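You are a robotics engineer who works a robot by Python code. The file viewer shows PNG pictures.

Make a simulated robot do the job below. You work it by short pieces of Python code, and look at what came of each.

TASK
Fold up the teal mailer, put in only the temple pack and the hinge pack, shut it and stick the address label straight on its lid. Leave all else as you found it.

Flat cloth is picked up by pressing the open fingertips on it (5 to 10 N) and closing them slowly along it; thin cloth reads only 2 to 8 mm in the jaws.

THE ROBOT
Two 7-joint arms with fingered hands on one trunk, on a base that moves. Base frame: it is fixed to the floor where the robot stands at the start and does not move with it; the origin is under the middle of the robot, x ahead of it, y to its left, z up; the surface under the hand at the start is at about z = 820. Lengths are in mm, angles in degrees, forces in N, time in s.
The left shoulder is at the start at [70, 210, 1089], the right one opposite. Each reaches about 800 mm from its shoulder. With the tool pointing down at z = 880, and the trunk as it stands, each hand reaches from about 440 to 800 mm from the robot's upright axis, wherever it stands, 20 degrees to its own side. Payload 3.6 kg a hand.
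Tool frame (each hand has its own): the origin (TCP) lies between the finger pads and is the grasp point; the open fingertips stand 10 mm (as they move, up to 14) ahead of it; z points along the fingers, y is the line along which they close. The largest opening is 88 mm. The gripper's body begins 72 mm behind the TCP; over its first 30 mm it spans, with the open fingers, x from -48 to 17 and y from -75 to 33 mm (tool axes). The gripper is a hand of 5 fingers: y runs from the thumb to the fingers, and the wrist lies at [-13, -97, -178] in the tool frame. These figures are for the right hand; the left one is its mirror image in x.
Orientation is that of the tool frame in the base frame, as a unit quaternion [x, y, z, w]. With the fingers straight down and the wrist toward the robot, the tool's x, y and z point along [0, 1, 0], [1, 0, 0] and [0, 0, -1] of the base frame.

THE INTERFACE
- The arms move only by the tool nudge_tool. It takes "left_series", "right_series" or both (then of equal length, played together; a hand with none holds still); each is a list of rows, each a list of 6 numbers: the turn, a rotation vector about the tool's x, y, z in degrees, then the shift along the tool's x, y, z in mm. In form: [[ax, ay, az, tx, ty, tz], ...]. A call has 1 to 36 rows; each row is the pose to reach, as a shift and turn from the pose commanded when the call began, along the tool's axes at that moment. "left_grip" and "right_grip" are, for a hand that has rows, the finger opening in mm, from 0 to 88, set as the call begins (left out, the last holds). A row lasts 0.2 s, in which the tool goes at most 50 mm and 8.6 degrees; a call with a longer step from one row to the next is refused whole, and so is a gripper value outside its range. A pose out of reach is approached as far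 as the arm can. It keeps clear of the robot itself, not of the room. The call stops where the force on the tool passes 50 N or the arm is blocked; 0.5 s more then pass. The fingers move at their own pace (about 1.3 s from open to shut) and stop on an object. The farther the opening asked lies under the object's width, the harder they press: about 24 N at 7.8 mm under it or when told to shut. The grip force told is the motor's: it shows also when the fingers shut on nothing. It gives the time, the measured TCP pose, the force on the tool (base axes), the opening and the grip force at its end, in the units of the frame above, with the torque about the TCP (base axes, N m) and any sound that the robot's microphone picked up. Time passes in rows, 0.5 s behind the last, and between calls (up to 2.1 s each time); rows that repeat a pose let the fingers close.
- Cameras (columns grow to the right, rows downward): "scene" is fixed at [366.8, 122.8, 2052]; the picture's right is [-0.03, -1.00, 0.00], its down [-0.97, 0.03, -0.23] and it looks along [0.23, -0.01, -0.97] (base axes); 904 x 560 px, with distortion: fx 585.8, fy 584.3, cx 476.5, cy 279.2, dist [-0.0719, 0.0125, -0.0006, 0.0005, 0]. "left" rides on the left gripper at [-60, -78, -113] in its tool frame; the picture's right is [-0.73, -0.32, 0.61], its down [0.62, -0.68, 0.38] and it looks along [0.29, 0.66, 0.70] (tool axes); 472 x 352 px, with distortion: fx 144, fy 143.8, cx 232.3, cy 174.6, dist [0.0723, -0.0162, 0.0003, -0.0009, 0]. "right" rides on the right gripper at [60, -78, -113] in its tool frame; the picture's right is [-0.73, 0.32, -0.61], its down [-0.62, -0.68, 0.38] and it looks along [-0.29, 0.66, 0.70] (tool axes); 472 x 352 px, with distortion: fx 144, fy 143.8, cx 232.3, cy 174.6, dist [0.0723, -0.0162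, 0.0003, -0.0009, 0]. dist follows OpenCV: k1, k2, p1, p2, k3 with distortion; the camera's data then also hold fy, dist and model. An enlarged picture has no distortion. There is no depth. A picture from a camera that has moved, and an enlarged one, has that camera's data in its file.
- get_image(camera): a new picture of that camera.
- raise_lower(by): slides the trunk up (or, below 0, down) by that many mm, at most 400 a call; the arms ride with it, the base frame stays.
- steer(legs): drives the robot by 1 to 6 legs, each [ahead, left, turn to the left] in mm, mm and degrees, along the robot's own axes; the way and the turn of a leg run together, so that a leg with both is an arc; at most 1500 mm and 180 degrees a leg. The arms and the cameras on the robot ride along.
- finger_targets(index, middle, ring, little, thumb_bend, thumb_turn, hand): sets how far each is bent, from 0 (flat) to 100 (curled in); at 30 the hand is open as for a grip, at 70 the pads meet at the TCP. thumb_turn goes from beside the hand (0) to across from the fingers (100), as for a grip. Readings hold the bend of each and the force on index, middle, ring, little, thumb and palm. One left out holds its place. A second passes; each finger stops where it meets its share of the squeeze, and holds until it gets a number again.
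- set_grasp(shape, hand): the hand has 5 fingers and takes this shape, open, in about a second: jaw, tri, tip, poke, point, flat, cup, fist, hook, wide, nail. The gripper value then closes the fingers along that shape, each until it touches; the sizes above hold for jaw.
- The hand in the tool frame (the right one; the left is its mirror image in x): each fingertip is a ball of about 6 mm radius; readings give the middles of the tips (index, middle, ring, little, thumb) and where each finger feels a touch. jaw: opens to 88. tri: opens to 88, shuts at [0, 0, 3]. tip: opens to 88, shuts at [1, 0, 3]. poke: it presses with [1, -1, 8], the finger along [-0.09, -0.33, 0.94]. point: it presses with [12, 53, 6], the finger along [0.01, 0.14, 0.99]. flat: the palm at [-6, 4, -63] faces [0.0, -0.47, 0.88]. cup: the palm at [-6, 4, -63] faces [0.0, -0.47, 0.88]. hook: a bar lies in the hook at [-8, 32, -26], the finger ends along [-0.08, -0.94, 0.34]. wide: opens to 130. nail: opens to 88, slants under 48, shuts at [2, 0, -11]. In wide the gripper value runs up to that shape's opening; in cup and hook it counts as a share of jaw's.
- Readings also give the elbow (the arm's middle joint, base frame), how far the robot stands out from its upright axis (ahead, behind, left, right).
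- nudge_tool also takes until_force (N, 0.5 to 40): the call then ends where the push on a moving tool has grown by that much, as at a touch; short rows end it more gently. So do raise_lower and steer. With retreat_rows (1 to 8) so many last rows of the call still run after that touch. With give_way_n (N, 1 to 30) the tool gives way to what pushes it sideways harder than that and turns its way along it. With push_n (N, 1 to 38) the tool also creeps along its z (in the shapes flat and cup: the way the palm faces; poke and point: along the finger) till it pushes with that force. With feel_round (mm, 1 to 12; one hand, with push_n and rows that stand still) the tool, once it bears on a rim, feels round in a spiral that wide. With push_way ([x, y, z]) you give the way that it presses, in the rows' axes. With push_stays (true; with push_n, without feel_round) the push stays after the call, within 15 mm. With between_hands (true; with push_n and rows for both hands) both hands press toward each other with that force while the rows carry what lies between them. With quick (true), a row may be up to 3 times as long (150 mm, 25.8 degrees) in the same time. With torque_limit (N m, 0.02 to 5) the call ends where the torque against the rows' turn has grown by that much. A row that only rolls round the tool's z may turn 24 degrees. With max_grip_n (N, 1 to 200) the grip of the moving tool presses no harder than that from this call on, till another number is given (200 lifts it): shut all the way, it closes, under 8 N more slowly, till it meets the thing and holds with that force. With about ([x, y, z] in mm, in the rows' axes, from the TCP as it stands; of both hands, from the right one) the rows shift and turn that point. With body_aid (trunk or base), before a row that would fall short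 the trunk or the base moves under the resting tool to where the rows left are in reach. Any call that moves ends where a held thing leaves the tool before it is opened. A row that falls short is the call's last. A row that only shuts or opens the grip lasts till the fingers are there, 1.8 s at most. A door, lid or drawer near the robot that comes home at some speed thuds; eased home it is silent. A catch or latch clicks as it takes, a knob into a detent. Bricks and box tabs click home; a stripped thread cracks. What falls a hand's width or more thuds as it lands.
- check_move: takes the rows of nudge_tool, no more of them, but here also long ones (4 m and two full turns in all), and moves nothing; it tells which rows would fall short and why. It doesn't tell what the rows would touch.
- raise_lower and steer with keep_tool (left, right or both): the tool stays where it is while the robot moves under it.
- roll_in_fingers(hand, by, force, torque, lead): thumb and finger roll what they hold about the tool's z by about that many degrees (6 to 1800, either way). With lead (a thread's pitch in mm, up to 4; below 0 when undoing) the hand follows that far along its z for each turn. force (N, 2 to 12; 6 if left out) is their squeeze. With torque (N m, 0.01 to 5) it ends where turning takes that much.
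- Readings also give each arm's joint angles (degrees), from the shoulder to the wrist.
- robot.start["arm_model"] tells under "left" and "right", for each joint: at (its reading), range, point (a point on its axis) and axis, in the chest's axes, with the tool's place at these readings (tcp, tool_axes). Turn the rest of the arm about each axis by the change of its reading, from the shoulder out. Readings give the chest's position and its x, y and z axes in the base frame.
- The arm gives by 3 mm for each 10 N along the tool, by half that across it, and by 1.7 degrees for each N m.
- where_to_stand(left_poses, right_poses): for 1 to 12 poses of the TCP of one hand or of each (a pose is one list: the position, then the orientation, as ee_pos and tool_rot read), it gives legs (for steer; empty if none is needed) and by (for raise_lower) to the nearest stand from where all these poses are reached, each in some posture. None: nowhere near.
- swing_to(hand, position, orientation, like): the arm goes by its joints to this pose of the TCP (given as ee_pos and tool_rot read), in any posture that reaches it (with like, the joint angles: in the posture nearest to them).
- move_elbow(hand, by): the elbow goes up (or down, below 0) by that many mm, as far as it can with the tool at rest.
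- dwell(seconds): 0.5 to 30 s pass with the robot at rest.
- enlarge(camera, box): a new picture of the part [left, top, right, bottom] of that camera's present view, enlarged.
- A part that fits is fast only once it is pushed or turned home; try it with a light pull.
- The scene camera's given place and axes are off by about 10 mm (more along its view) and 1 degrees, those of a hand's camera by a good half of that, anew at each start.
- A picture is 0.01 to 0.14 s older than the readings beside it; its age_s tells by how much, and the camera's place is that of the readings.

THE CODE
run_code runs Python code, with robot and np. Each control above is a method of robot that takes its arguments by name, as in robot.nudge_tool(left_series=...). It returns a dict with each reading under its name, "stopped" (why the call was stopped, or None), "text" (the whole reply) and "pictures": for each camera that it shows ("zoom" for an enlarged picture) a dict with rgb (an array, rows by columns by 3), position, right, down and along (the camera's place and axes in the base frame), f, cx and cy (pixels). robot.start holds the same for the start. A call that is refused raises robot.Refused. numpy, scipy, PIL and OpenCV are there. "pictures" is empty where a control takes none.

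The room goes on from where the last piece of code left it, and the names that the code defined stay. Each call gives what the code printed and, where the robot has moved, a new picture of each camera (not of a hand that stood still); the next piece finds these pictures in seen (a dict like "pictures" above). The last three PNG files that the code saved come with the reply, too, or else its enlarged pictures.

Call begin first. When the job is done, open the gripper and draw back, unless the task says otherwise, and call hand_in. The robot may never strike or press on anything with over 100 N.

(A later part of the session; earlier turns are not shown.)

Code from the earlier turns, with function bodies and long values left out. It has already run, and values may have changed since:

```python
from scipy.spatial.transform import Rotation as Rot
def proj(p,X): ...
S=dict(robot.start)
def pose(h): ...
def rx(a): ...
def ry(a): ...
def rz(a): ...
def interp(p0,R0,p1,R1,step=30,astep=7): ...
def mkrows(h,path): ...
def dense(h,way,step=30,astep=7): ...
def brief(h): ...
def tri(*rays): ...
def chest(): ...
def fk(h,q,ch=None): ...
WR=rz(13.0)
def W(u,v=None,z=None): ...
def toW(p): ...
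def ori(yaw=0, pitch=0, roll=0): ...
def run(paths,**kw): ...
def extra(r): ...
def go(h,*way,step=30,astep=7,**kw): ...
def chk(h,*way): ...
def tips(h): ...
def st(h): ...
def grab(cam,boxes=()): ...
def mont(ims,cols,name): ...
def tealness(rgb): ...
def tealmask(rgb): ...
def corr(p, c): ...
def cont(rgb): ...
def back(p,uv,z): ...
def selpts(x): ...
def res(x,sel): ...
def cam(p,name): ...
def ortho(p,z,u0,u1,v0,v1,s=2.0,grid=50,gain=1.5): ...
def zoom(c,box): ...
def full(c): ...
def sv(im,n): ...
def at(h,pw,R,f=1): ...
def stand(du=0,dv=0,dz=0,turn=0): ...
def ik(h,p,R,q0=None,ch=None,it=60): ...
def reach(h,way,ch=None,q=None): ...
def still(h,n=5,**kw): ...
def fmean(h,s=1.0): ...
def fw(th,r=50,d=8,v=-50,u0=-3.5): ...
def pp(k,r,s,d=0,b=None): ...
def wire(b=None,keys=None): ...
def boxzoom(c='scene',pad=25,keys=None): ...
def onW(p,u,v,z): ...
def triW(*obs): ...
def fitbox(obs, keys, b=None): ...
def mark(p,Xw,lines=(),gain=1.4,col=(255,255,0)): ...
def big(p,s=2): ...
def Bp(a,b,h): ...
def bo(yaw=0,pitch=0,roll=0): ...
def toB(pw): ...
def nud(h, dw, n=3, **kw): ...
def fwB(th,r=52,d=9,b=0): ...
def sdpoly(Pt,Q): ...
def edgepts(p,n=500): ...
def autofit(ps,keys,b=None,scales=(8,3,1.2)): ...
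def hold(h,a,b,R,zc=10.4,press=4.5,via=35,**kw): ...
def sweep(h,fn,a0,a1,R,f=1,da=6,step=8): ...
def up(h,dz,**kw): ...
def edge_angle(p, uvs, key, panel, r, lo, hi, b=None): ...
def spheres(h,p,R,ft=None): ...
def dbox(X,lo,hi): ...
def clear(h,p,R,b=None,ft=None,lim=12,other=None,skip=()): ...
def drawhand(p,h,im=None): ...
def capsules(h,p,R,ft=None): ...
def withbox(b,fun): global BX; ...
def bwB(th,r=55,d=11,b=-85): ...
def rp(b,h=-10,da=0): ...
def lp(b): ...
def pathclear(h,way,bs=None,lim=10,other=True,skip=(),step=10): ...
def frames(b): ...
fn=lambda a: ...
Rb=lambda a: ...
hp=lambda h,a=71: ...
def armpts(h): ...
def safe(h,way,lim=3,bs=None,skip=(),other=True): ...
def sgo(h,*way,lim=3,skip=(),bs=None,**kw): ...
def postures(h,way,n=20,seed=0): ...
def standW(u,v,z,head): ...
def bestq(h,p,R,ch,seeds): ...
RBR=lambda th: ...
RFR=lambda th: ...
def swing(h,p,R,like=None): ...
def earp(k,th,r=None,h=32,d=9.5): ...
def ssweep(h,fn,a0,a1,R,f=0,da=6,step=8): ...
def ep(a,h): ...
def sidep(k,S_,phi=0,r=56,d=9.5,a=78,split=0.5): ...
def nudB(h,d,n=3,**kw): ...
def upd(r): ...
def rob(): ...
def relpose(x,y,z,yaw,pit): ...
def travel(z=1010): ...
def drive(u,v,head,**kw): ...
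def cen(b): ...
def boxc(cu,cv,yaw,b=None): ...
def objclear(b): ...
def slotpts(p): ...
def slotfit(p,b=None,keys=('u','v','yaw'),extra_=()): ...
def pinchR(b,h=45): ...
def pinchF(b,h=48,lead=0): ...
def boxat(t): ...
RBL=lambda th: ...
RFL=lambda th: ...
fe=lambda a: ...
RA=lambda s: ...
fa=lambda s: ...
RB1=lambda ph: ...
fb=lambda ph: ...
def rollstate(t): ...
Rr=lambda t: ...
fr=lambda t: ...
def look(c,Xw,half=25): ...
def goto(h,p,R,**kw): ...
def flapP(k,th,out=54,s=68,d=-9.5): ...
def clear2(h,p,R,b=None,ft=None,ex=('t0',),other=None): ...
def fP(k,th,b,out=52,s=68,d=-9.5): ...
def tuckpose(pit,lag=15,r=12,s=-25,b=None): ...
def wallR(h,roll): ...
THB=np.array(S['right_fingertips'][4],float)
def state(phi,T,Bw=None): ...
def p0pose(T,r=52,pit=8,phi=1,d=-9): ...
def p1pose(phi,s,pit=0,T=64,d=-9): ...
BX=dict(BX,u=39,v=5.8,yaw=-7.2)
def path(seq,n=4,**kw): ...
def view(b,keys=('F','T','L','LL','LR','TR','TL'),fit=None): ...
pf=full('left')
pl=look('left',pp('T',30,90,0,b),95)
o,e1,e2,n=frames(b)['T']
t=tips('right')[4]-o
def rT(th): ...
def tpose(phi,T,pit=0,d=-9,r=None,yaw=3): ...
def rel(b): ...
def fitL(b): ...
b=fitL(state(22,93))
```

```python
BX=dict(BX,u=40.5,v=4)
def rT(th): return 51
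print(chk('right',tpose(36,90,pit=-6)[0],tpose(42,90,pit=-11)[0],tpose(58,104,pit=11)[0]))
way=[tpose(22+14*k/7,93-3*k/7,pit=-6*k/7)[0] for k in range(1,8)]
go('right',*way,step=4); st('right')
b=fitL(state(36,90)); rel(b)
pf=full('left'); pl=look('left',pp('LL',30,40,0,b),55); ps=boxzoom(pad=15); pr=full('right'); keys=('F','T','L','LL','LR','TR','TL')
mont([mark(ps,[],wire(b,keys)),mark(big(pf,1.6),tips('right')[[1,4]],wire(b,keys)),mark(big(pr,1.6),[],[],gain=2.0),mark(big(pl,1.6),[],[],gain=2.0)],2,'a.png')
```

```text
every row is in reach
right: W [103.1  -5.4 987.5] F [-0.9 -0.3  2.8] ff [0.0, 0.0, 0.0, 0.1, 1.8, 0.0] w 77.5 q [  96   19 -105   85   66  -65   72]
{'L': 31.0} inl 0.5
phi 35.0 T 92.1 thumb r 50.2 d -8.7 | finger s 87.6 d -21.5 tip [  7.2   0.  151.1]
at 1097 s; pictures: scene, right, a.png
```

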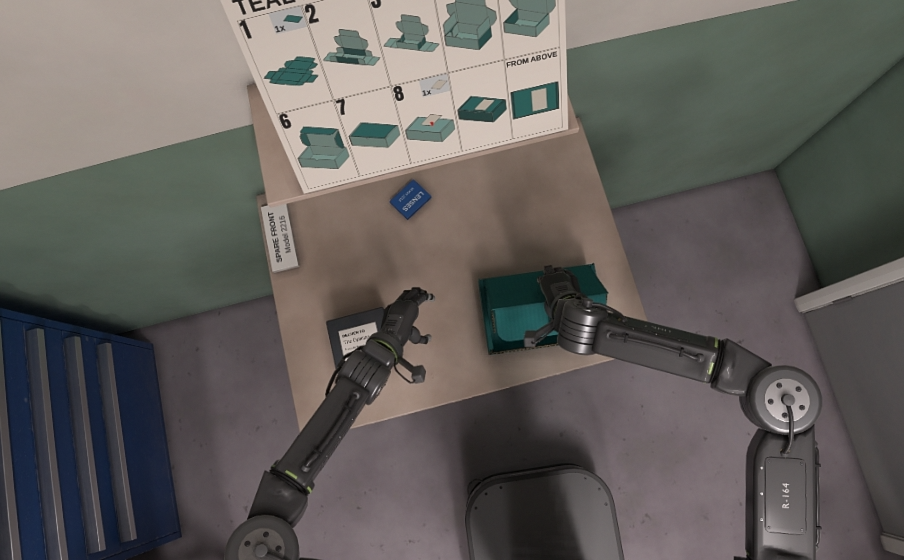

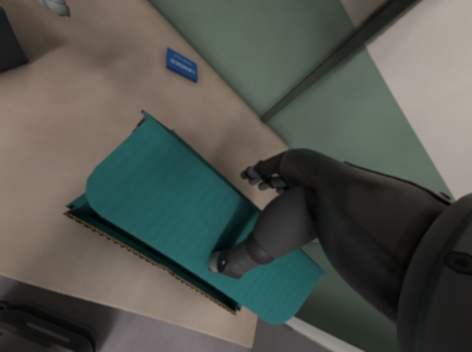

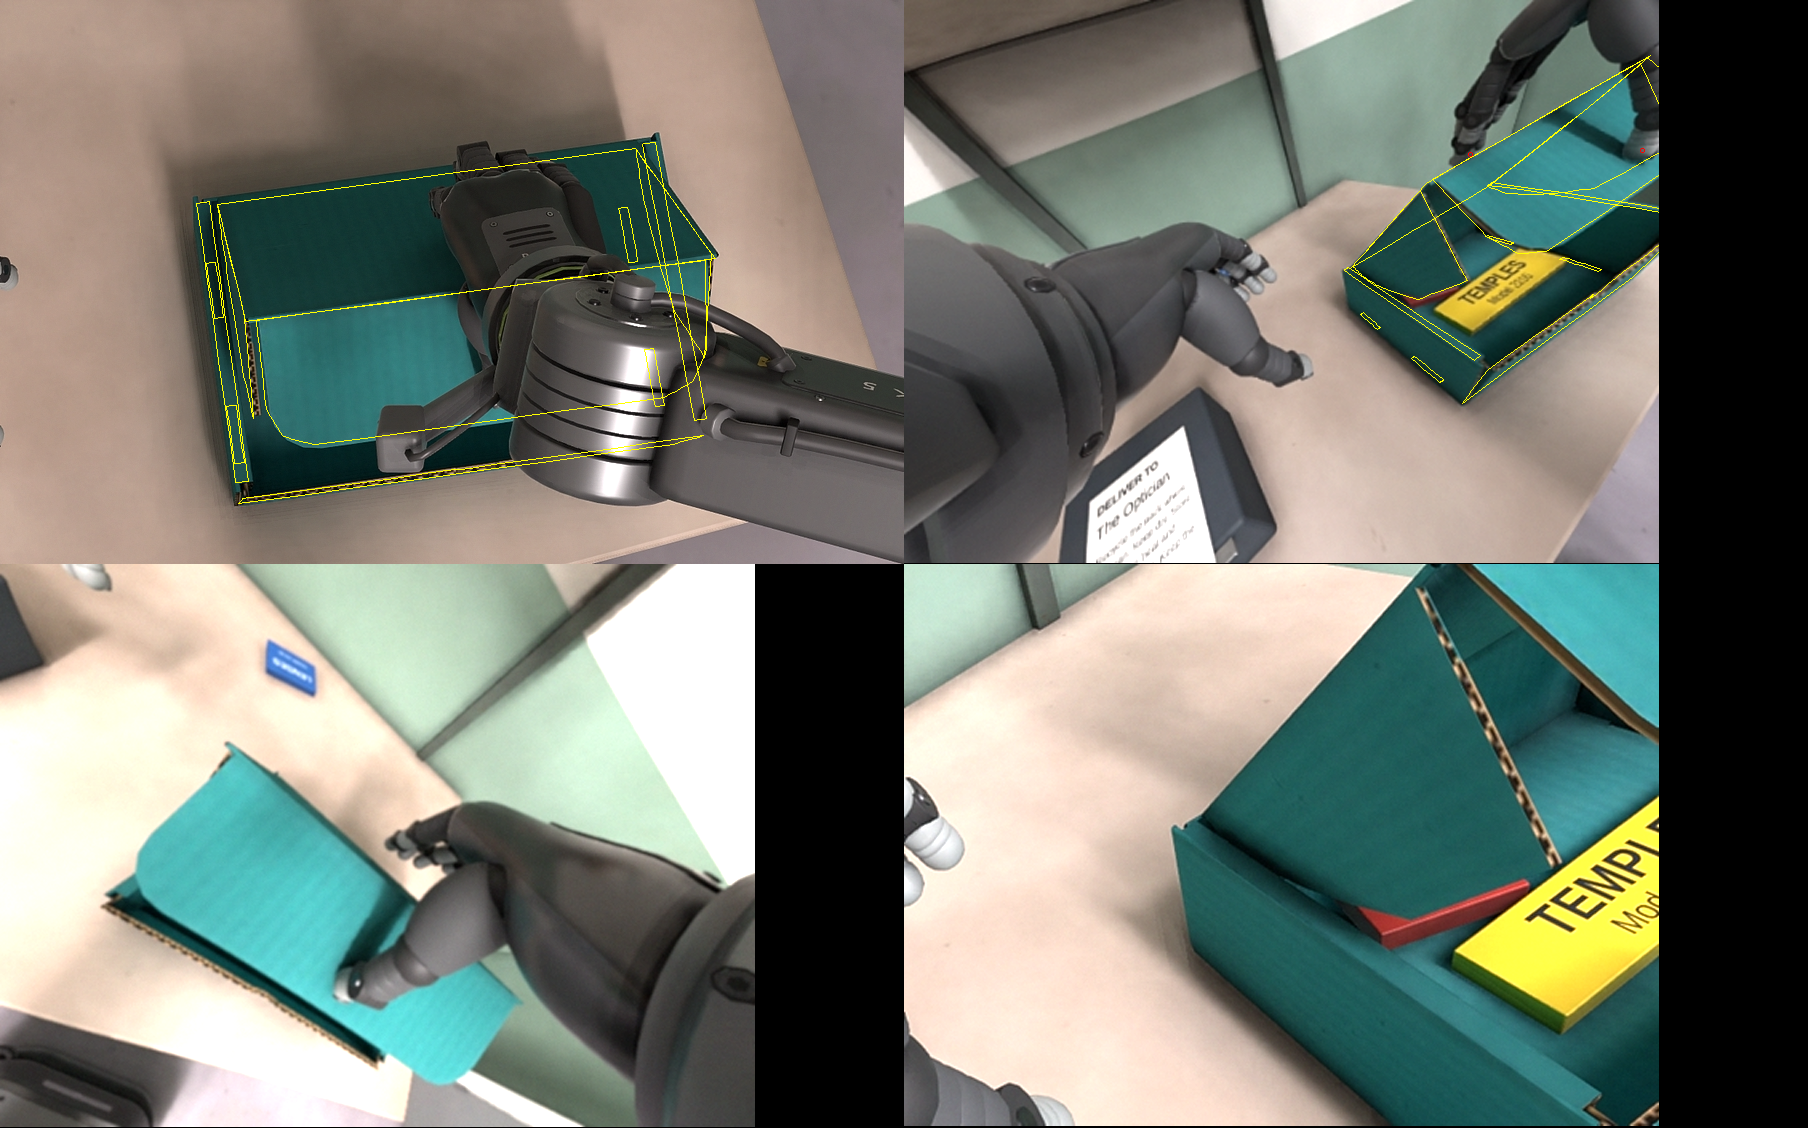

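```python
CL=np.array([-60,-78,-113.])
print(toB(toW(full('left')['position'])))
Rc=bo(-32,18,-22); wc=(W(Bp(-8,250,185))-Rc@CL,Rc); print(toB(toW(wc[0])),pathclear('left',[wc],bs=b,lim=30),reach('left',[wc]))
sgo('left',wc,bs=b,step=15)
def grasp(phi,T,r,D=None,yaw=3):
    # thumb on the tuck at r, middle finger on the lid, for the present tips
    ft=np.array(S['right_fingertips'],float); th,mi=ft[4].copy(),ft[1].copy()
    if D is not None:
        c=(th[1]+mi[1])/2; th[1]=c-D/2; mi[1]=c+D/2
    bb=state(phi,T); o,e1,e2,n=frames(bb)['L']; best=None
    for pit in np.arange(-25,45,0.2):
        p,R=at('right',pp('T',r,-5,-8.7,bb),bo(yaw,pit),th); t=toW(p+R@mi)-o
        if best is None or abs(t@n+8.2)<best[0]: best=(abs(t@n+8.2),pit,t@e1,p,R)
    return (best[3],best[4]),bb,best[1],best[2]
for s_ in ((40,90),(45,90),(50,92),(55,98)): print(s_,grasp(*s_,50)[2:])
way=[tpose(36+9*k/5,90,pit=-6-0.5*k/5,r=50.5)[0] for k in range(1,6)]
go('right',*way,step=4); st('right')
b=fitL(state(45,90)); rel(b); view(b)
```

```text
[-40.7 241.3 270.4]
[ 95.3 201.1  88.1] {} ok j6:42
(40, 90) (np.float64(-12.000000000000046), np.float64(77.06458977909418))
(45, 90) (np.float64(-7.000000000000064), np.float64(77.04167842150584))
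(50, 92) (np.float64(-1.8000000000000824), np.float64(75.47284137025704))
(55, 98) (np.float64(3.5999999999998984), np.float64(70.56824629017646))
right: W [ 90.3  -3.9 964.9] F [-1.   1.3  2.4] ff [0.0, 0.0, 0.1, 0.1, 2.5, 0.0] w 77.1 q [  94   20 -106   88   64  -65   75]
{'L': 39.8} inl 0.58
phi 43.8 T 92.7 thumb r 50.5 d -8.7 | finger s 75.8 d -9.5 tip [ -2.6   0.  128.4]
at 1107 s; pictures: scene, right, left, a.png
```

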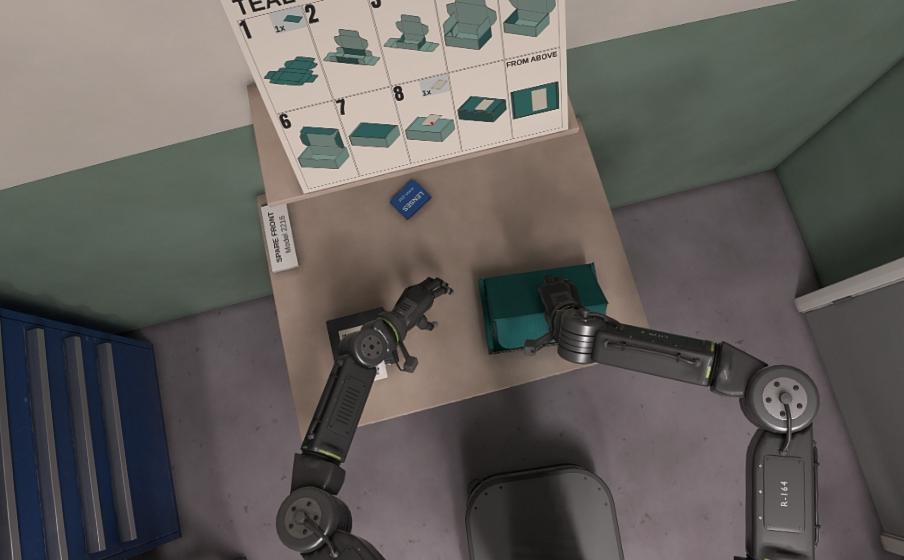

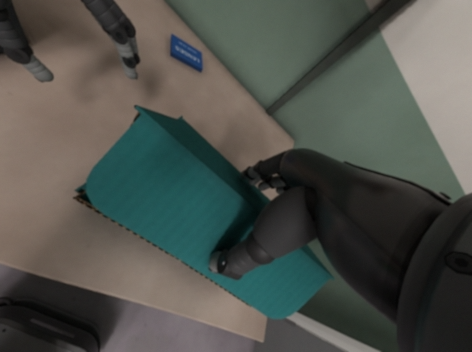

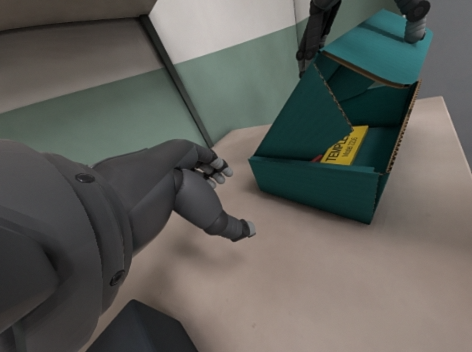

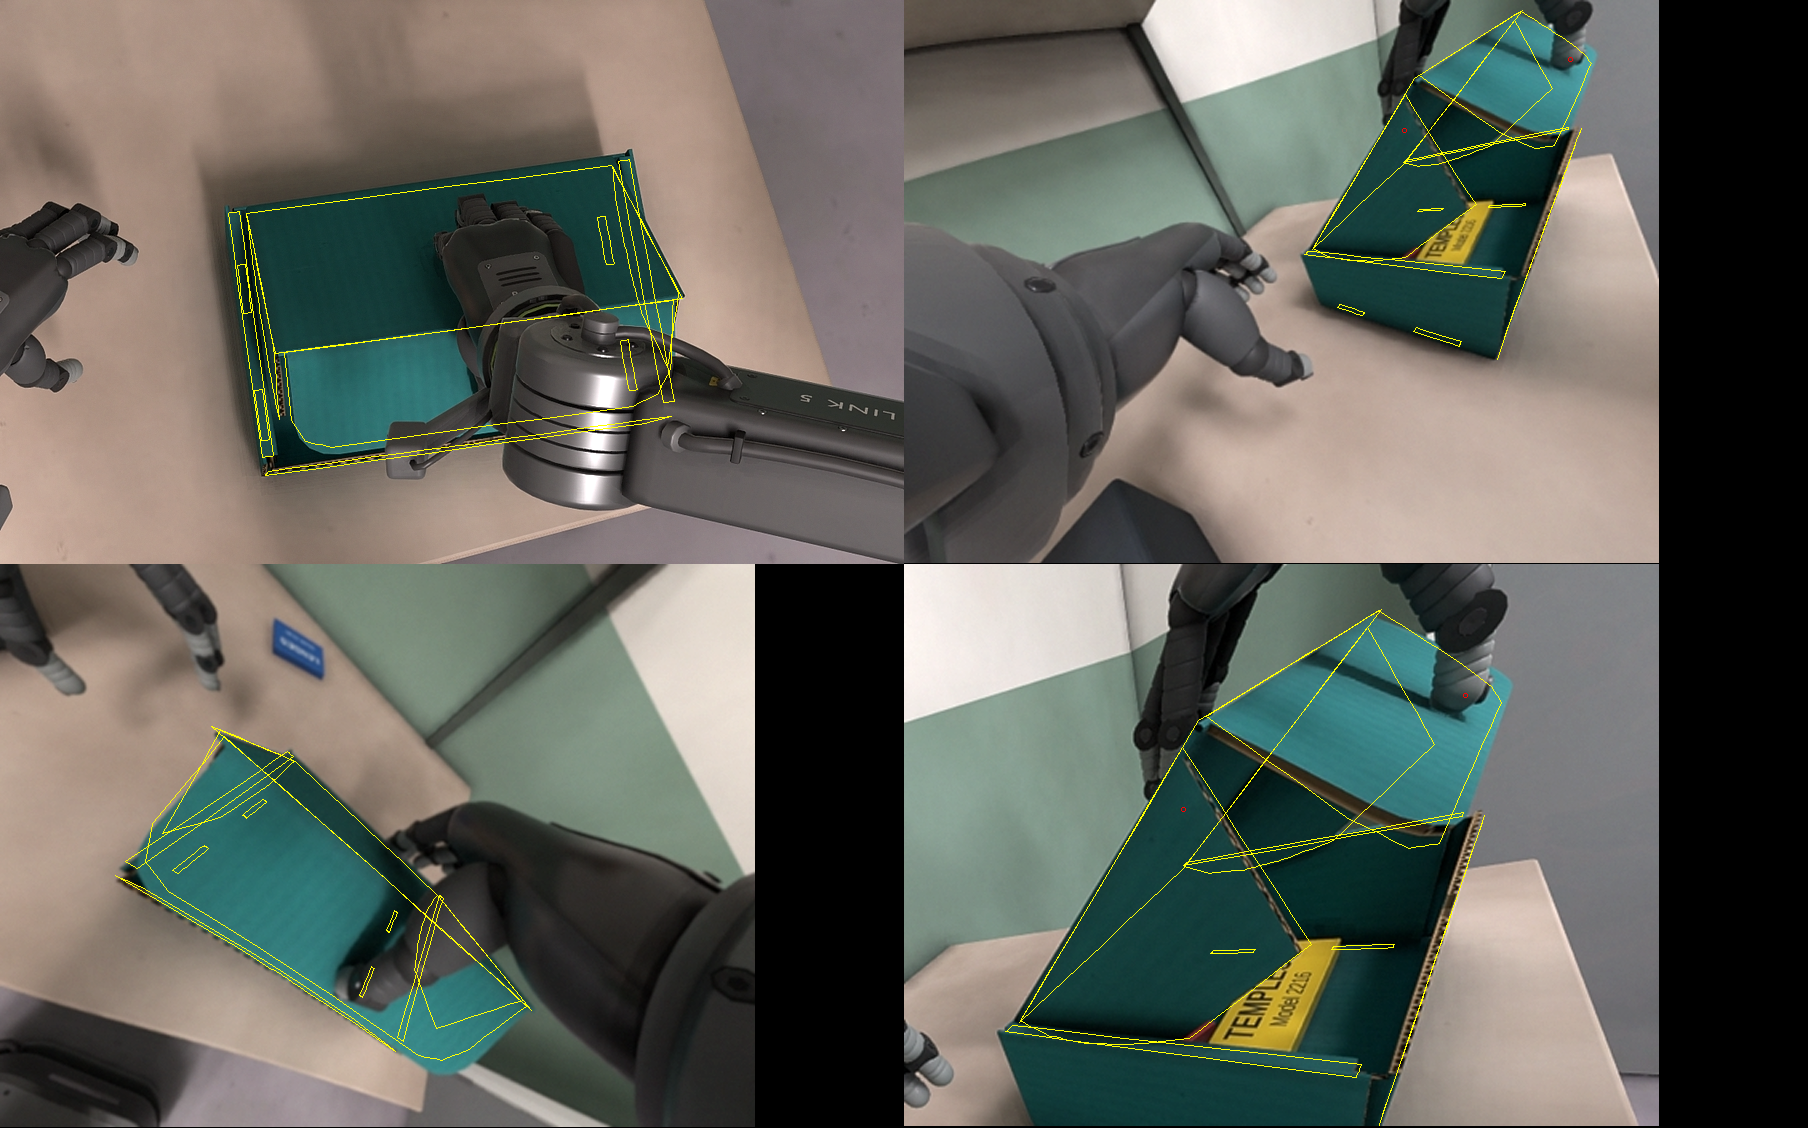

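```python
way=[grasp(45+8*k/4,89.5,50.5)[0] for k in range(1,5)]
go('right',*way,step=4); st('right')
b=fitL(state(53,90)); rel(b); view(b)
```

```text
right: W [ 77.6  -3.2 949.9] F [-1.2  1.   1.4] ff [0.0, 0.0, 0.1, 0.0, 1.9, 0.0] w 77.1 q [  92   22 -108   96   49  -65   87]
{'L': 48.1} inl 0.42
phi 52.1 T 90.1 thumb r 54.0 d -8.7 | finger s 78.0 d -6.2 tip [-11.5   0.  108.5]
at 1115 s; pictures: scene, right, a.png
```

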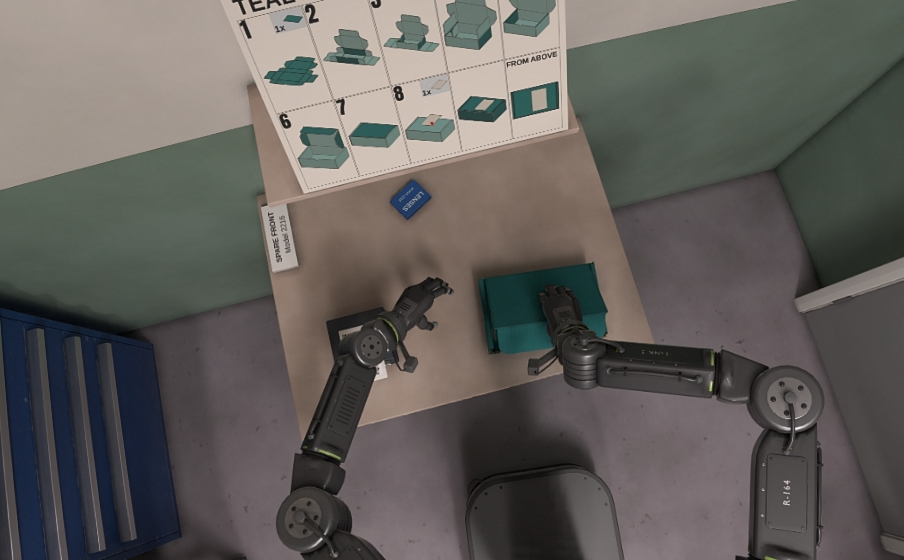

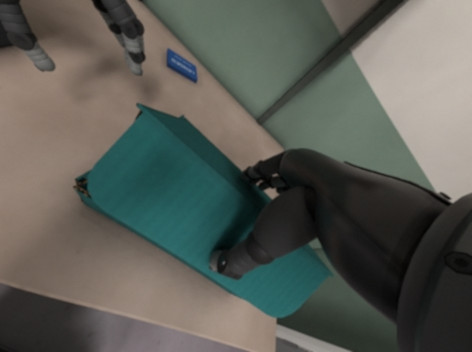

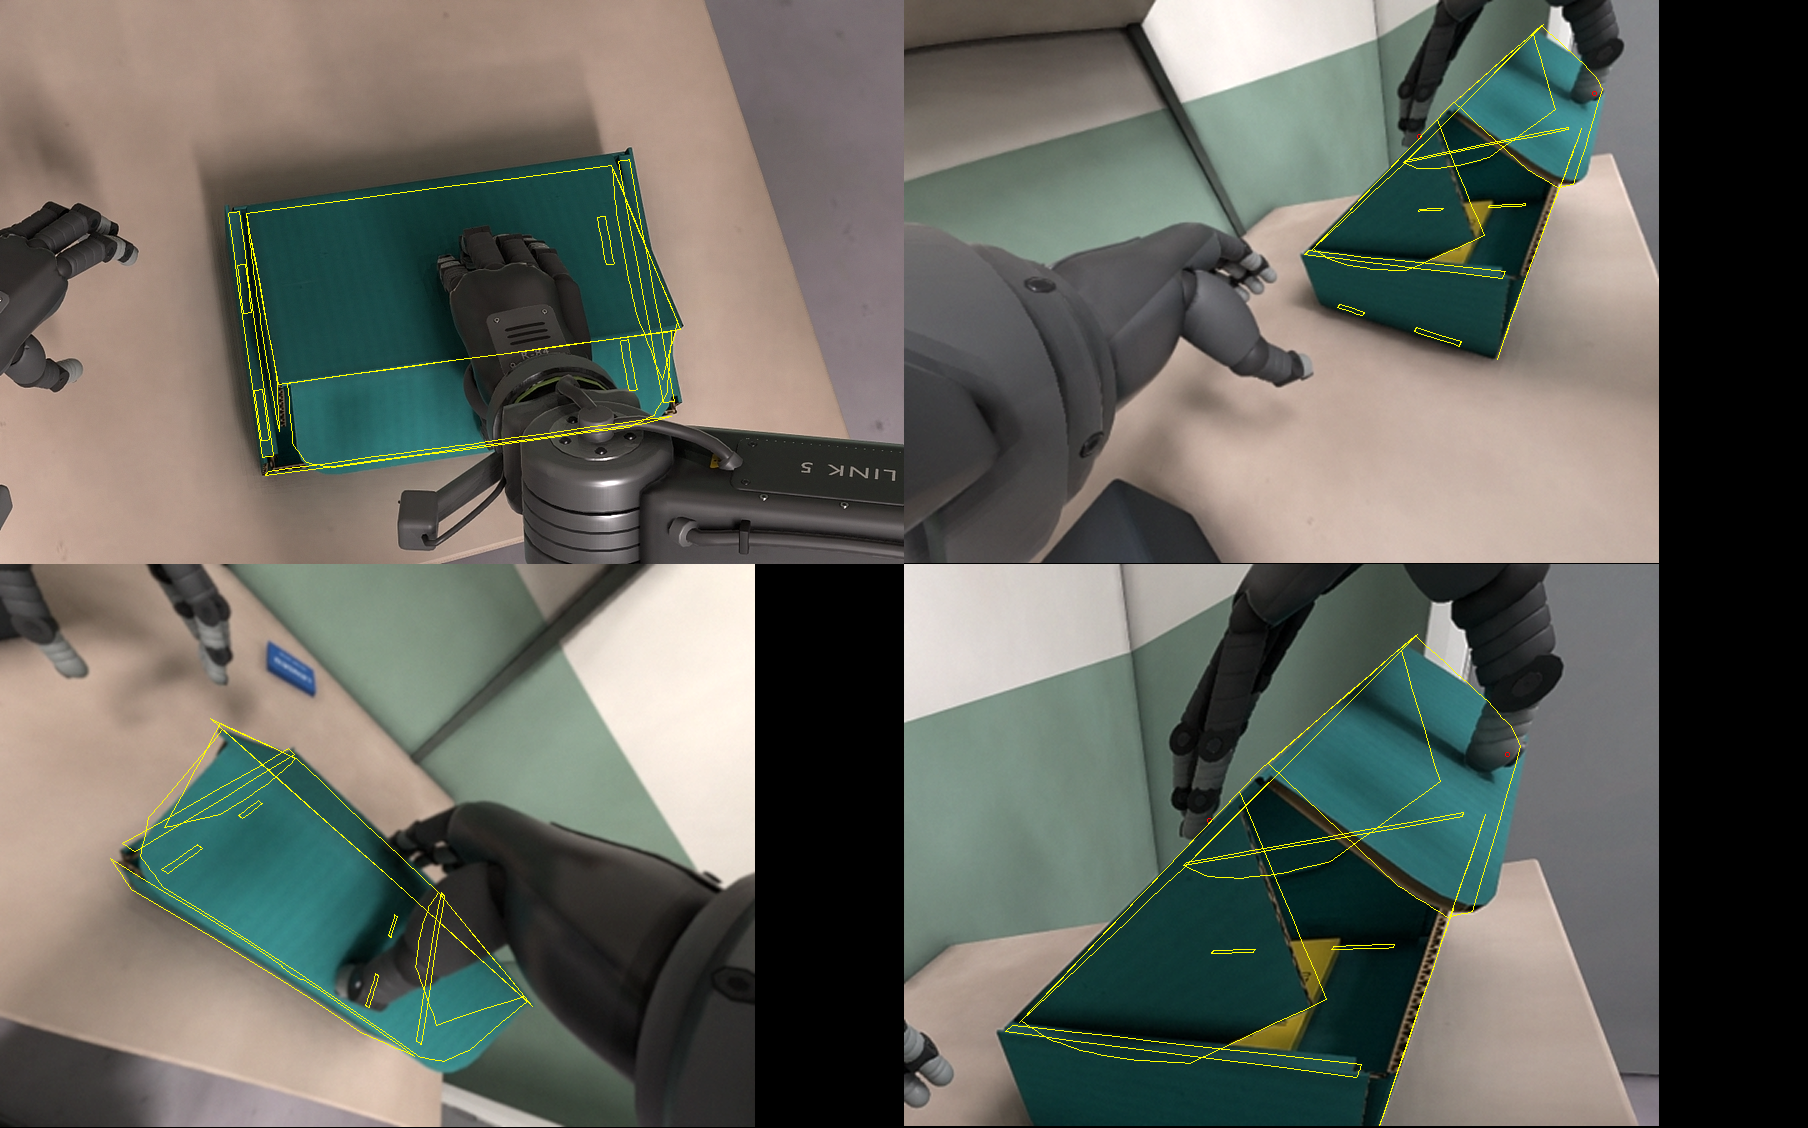

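```python
w,bb,pit,s_=grasp(55,97,52,D=90); print(pit,s_)
go('right',w,step=2,astep=2,right_grip=78); still('right',2); st('right'); print(np.linalg.norm(tips('right')[1]-tips('right')[4]))
def view2(b,keys=('F','T','L','LL','TL')):
    pz=boxzoom(pad=20); pl=look('left',pp('T',40,60,0,b),75); pl2=look('left',pp('T',66,60,0,b),28)
    mont([mark(pz,[],wire(b,keys)),mark(big(pl,1.6),tips('right')[[1,4]],wire(b,keys)),mark(big(pl,1.6),[],gain=1.7),mark(big(pl2,1.6),[],gain=1.7)],2,'a.png')
b=fitL(state(55,97)); rel(b); view2(b)
```

```text
8.399999999999878 80.9513679259926
right: W [ 78.2  -2.7 943.2] F [-1.  -0.5  0.9] ff [0.0, 0.1, 0.0, 0.0, 1.4, 0.1] w 75.7 q [  90   23 -109  101   38  -66   94]
87.54478853706823
{'L': 49.3} inl 0.19
phi 53.3 T 101.4 thumb r 56.9 d -8.7 | finger s 80.5 d -3.9 tip [-0.5  0.  98.3]
at 1119 s; pictures: scene, right, a.png
```

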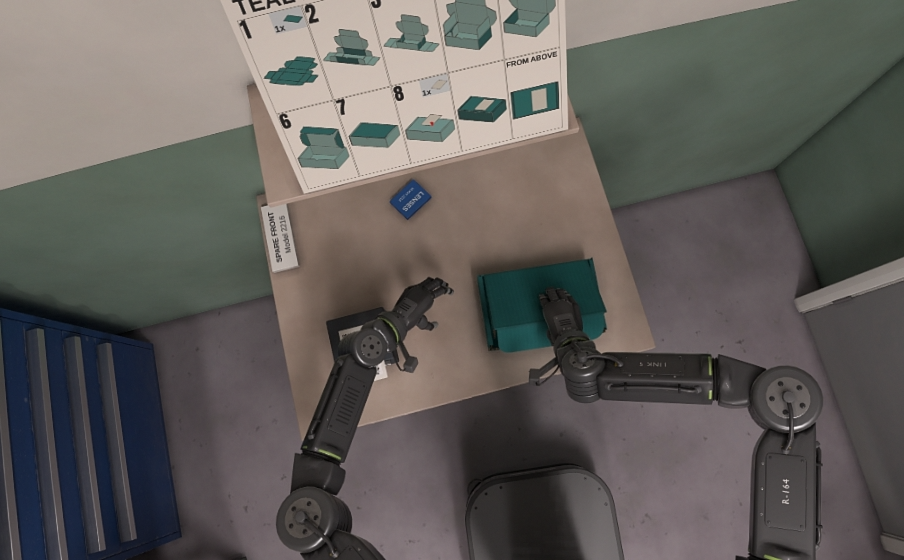

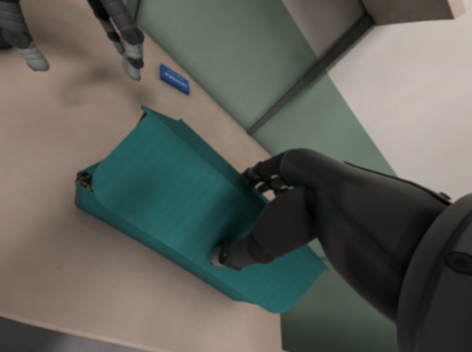

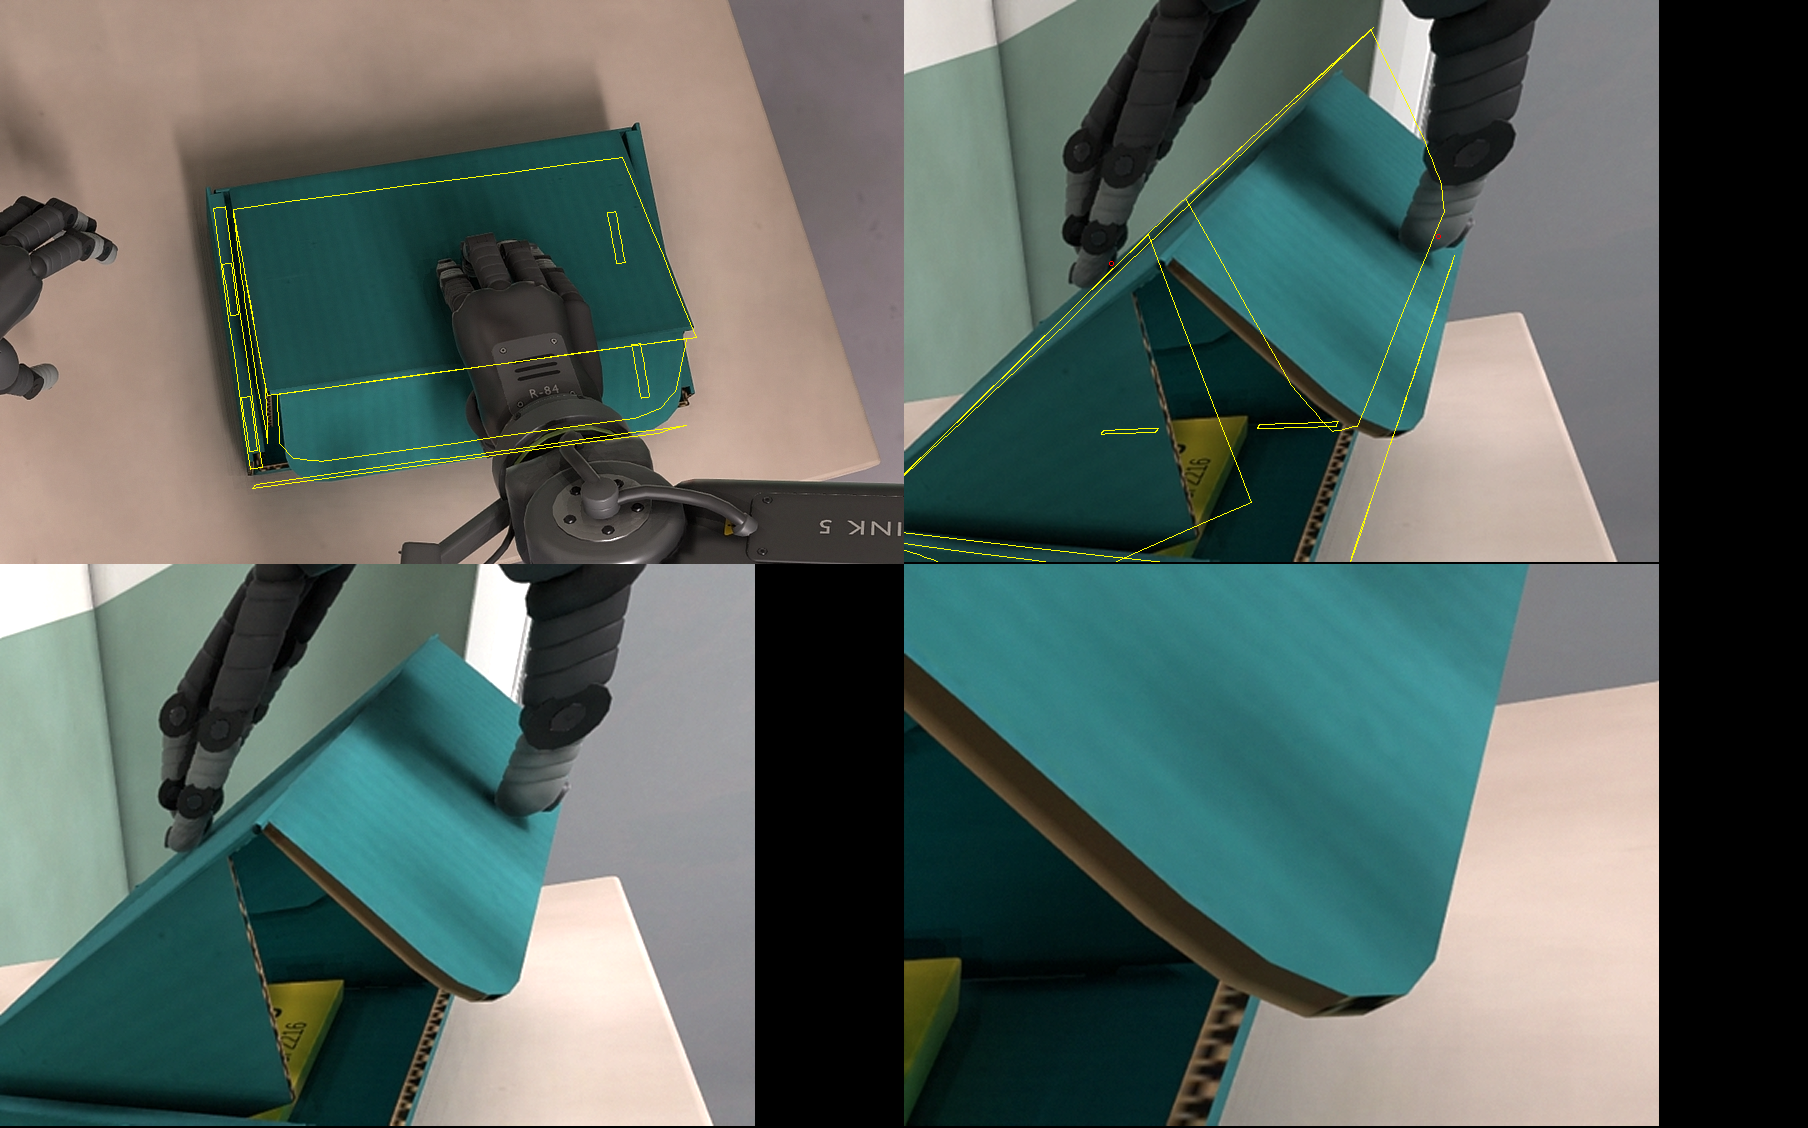

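```python
def refit(b,keys=('u','v','yaw','L')):
    pz=boxzoom(pad=20); pf=full('left'); pl=look('left',pp('T',30,90,0,b),95)
    b=autofit([pz,pf,pl],list(keys)+['T'],b); return b
b=refit(dict(state(58,85),u=49,v=5)); BX=dict(BX,u=b['u'],v=b['v'],yaw=b['yaw']); rel(b)
print({k:S[k] for k in S if k.startswith('right') and ('bend' in k or 'finger' in k)})
view(b)
```

```text
{'u': 54.7, 'v': 0.6, 'yaw': -6.1, 'L': 54.0, 'T': 80.7} inl 0.54
phi 58.0 T 80.7 thumb r 54.8 d -5.1 | finger s 92.3 d -2.8 tip [-23.2  -0.   98.8]
{'right_finger_force': 0.0, 'right_bend': [34.0, 34.0, 35.0, 35.0, 39.0, 98.0], 'right_finger forces': [0.0, 0.1, 0.0, 0.0, 1.4, 0.1], 'right_fingertips': [[5.2, 45.0, 3.8], [-9.3, 44.5, 3.3], [-23.4, 44.7, -0.3], [-35.4, 44.5, -13.8], [0.4, -42.5, 2.3]]}
at 1119 s; pictures: a.png
```

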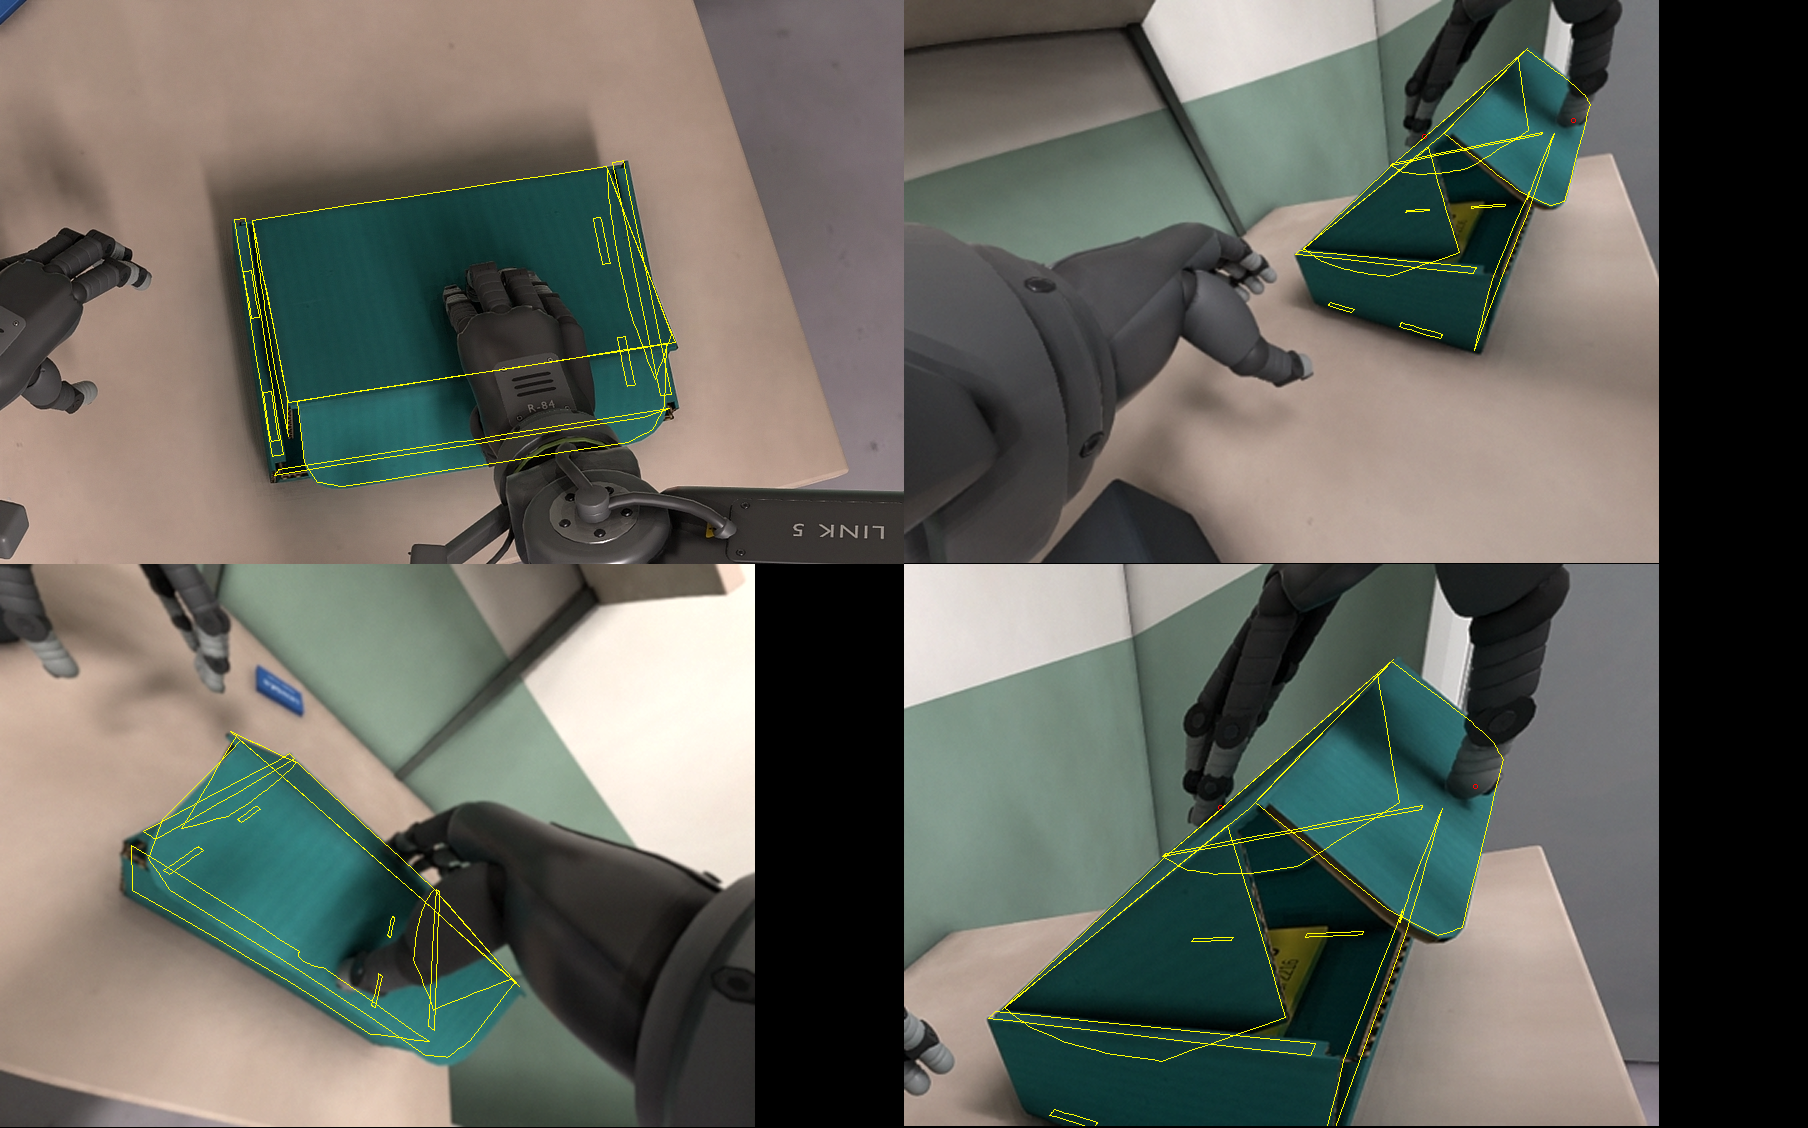

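```python
BX=dict(BX,u=51.5,v=1.5)
def about(h,dpit,idx,shift=(0,0,0),n=3,**kw):
    # pitch the commanded pose by dpit about a fingertip and shift it (box axes)
    R0=pose(h)[1]; Rb=WR@rz(BX['yaw']); c=np.array(S[h+'_fingertips'][idx],float); rows=[]
    for k in range(1,n+1):
        rv=R0.T@Rb@np.array([0,-np.radians(dpit*k/n),0]); t=c-Rot.from_rotvec(rv).apply(c)+R0.T@Rb@np.array(shift,float)*k/n
        rows.append(list(map(float,np.r_[np.degrees(rv),t])))
    return upd(robot.nudge_tool(**{h+'_series':rows},**kw))
about('right',-4,4,(0,0,2)); st('right')
about('right',-3,4,(0,0,5)); st('right'); print(toB(tips('right'))[[0,1,4]].round(1))
b=dict(state(56,82)); view2(b)
```

```text
right: W [ 77.   -4.3 942.9] F [-0.9  0.4  1.1] ff [1.7, 0.0, 0.0, 0.0, 1.0, 0.0] w 75.5 q [  91   23 -108   99   43  -65   90]
right: W [ 78.3  -4.7 945.5] F [ 0.1 -0.2  1.5] ff [0.5, 0.8, 0.1, 0.0, 0.9, 0.0] w 73.9 q [  92   22 -109   97   49  -64   87]
[[ 72.6   3.5 122.3]
 [ 72.2 -11.  121.4]
 [-15.9  -5.1 120.2]]
at 1121 s; pictures: scene, right, a.png
```

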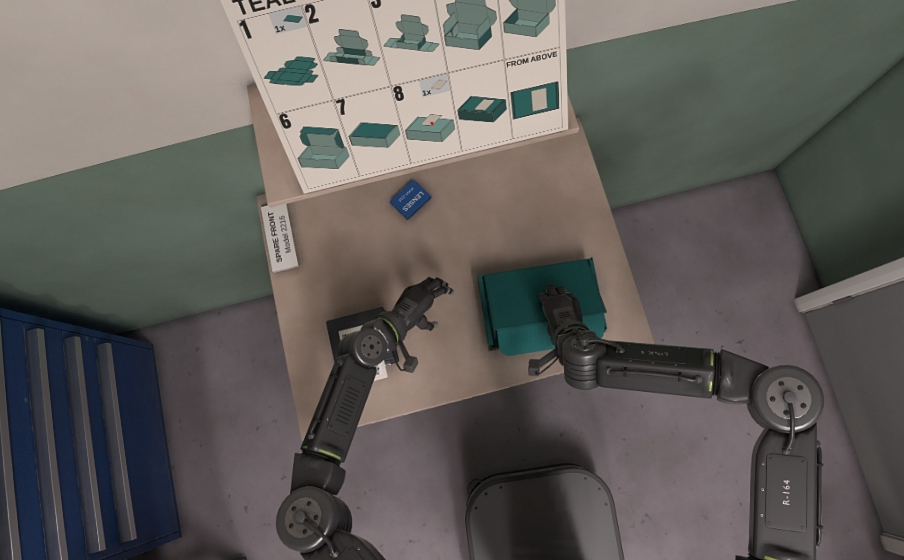

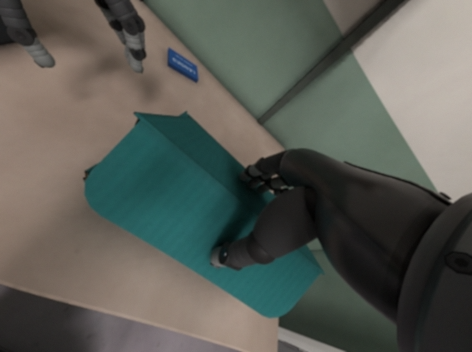

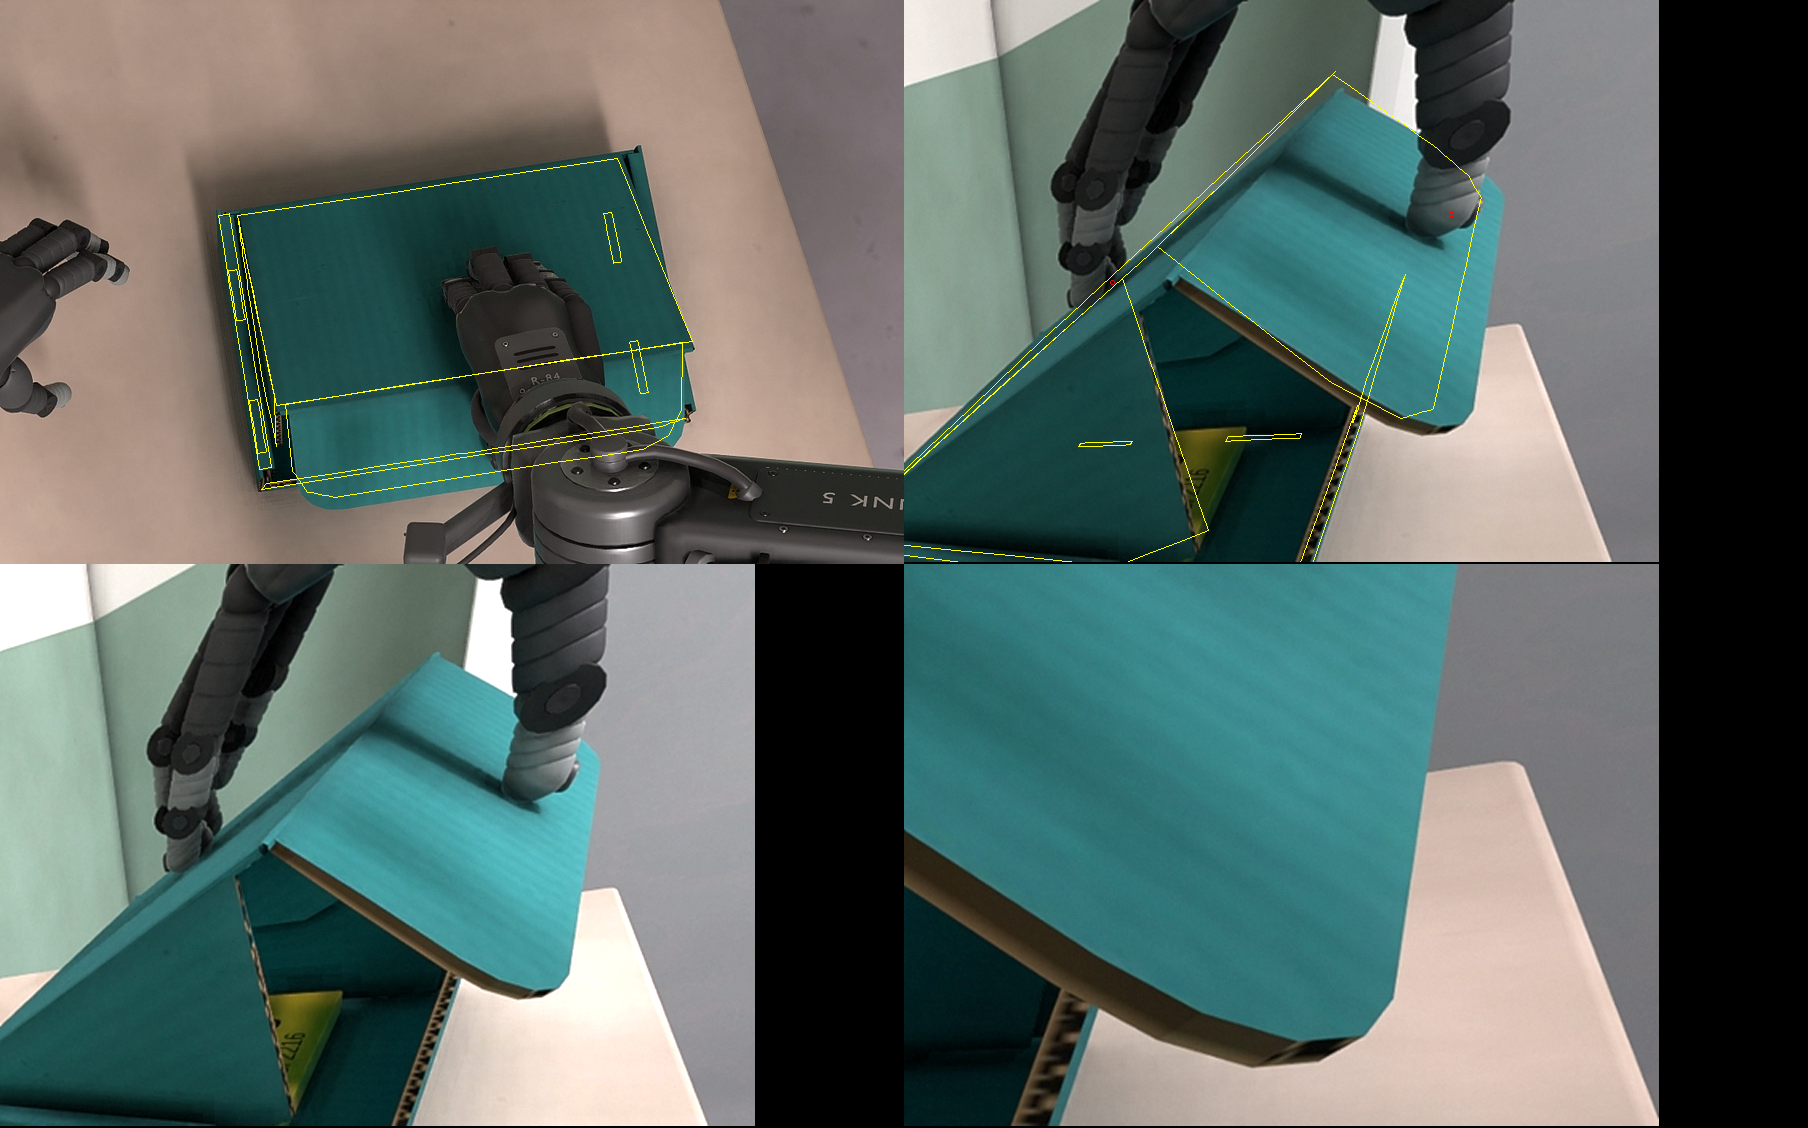

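```python
about('right',6,1,(0,0,0.5),n=4); st('right'); print(toB(tips('right'))[[0,1,4]].round(1))
upd(robot.finger_targets(thumb_bend=45,hand='right')); st('right'); print(S['right_bend'],toB(tips('right'))[[0,1,4]].round(1))
b=dict(state(59,88)); view2(b)
```

```text
right: W [ 77.7  -4.1 940.7] F [-0.1 -0.2  0.7] ff [0.1, 0.1, 0.0, 0.1, 1.5, 0.1] w 72.6 q [  91   23 -110  100   39  -65   94]
[[ 70.2   4.  121.5]
 [ 70.7  -9.9 121.5]
 [-16.1  -4.5 110.8]]
right: W [ 77.2  -4.  942.1] F [-0.2  0.6  0.1] ff [0.6, 0.2, 0.0, 0.0, 0.9, 0.0] w 64.4 q [  91   23 -110  100   39  -66   94]
[34.0, 35.0, 35.0, 35.0, 49.0, 94.0] [[ 70.4   5.7 122.8]
 [ 71.2  -9.5 123.7]
 [ -7.8   5.6 113.3]]
at 1124 s; pictures: scene, right, a.png
```

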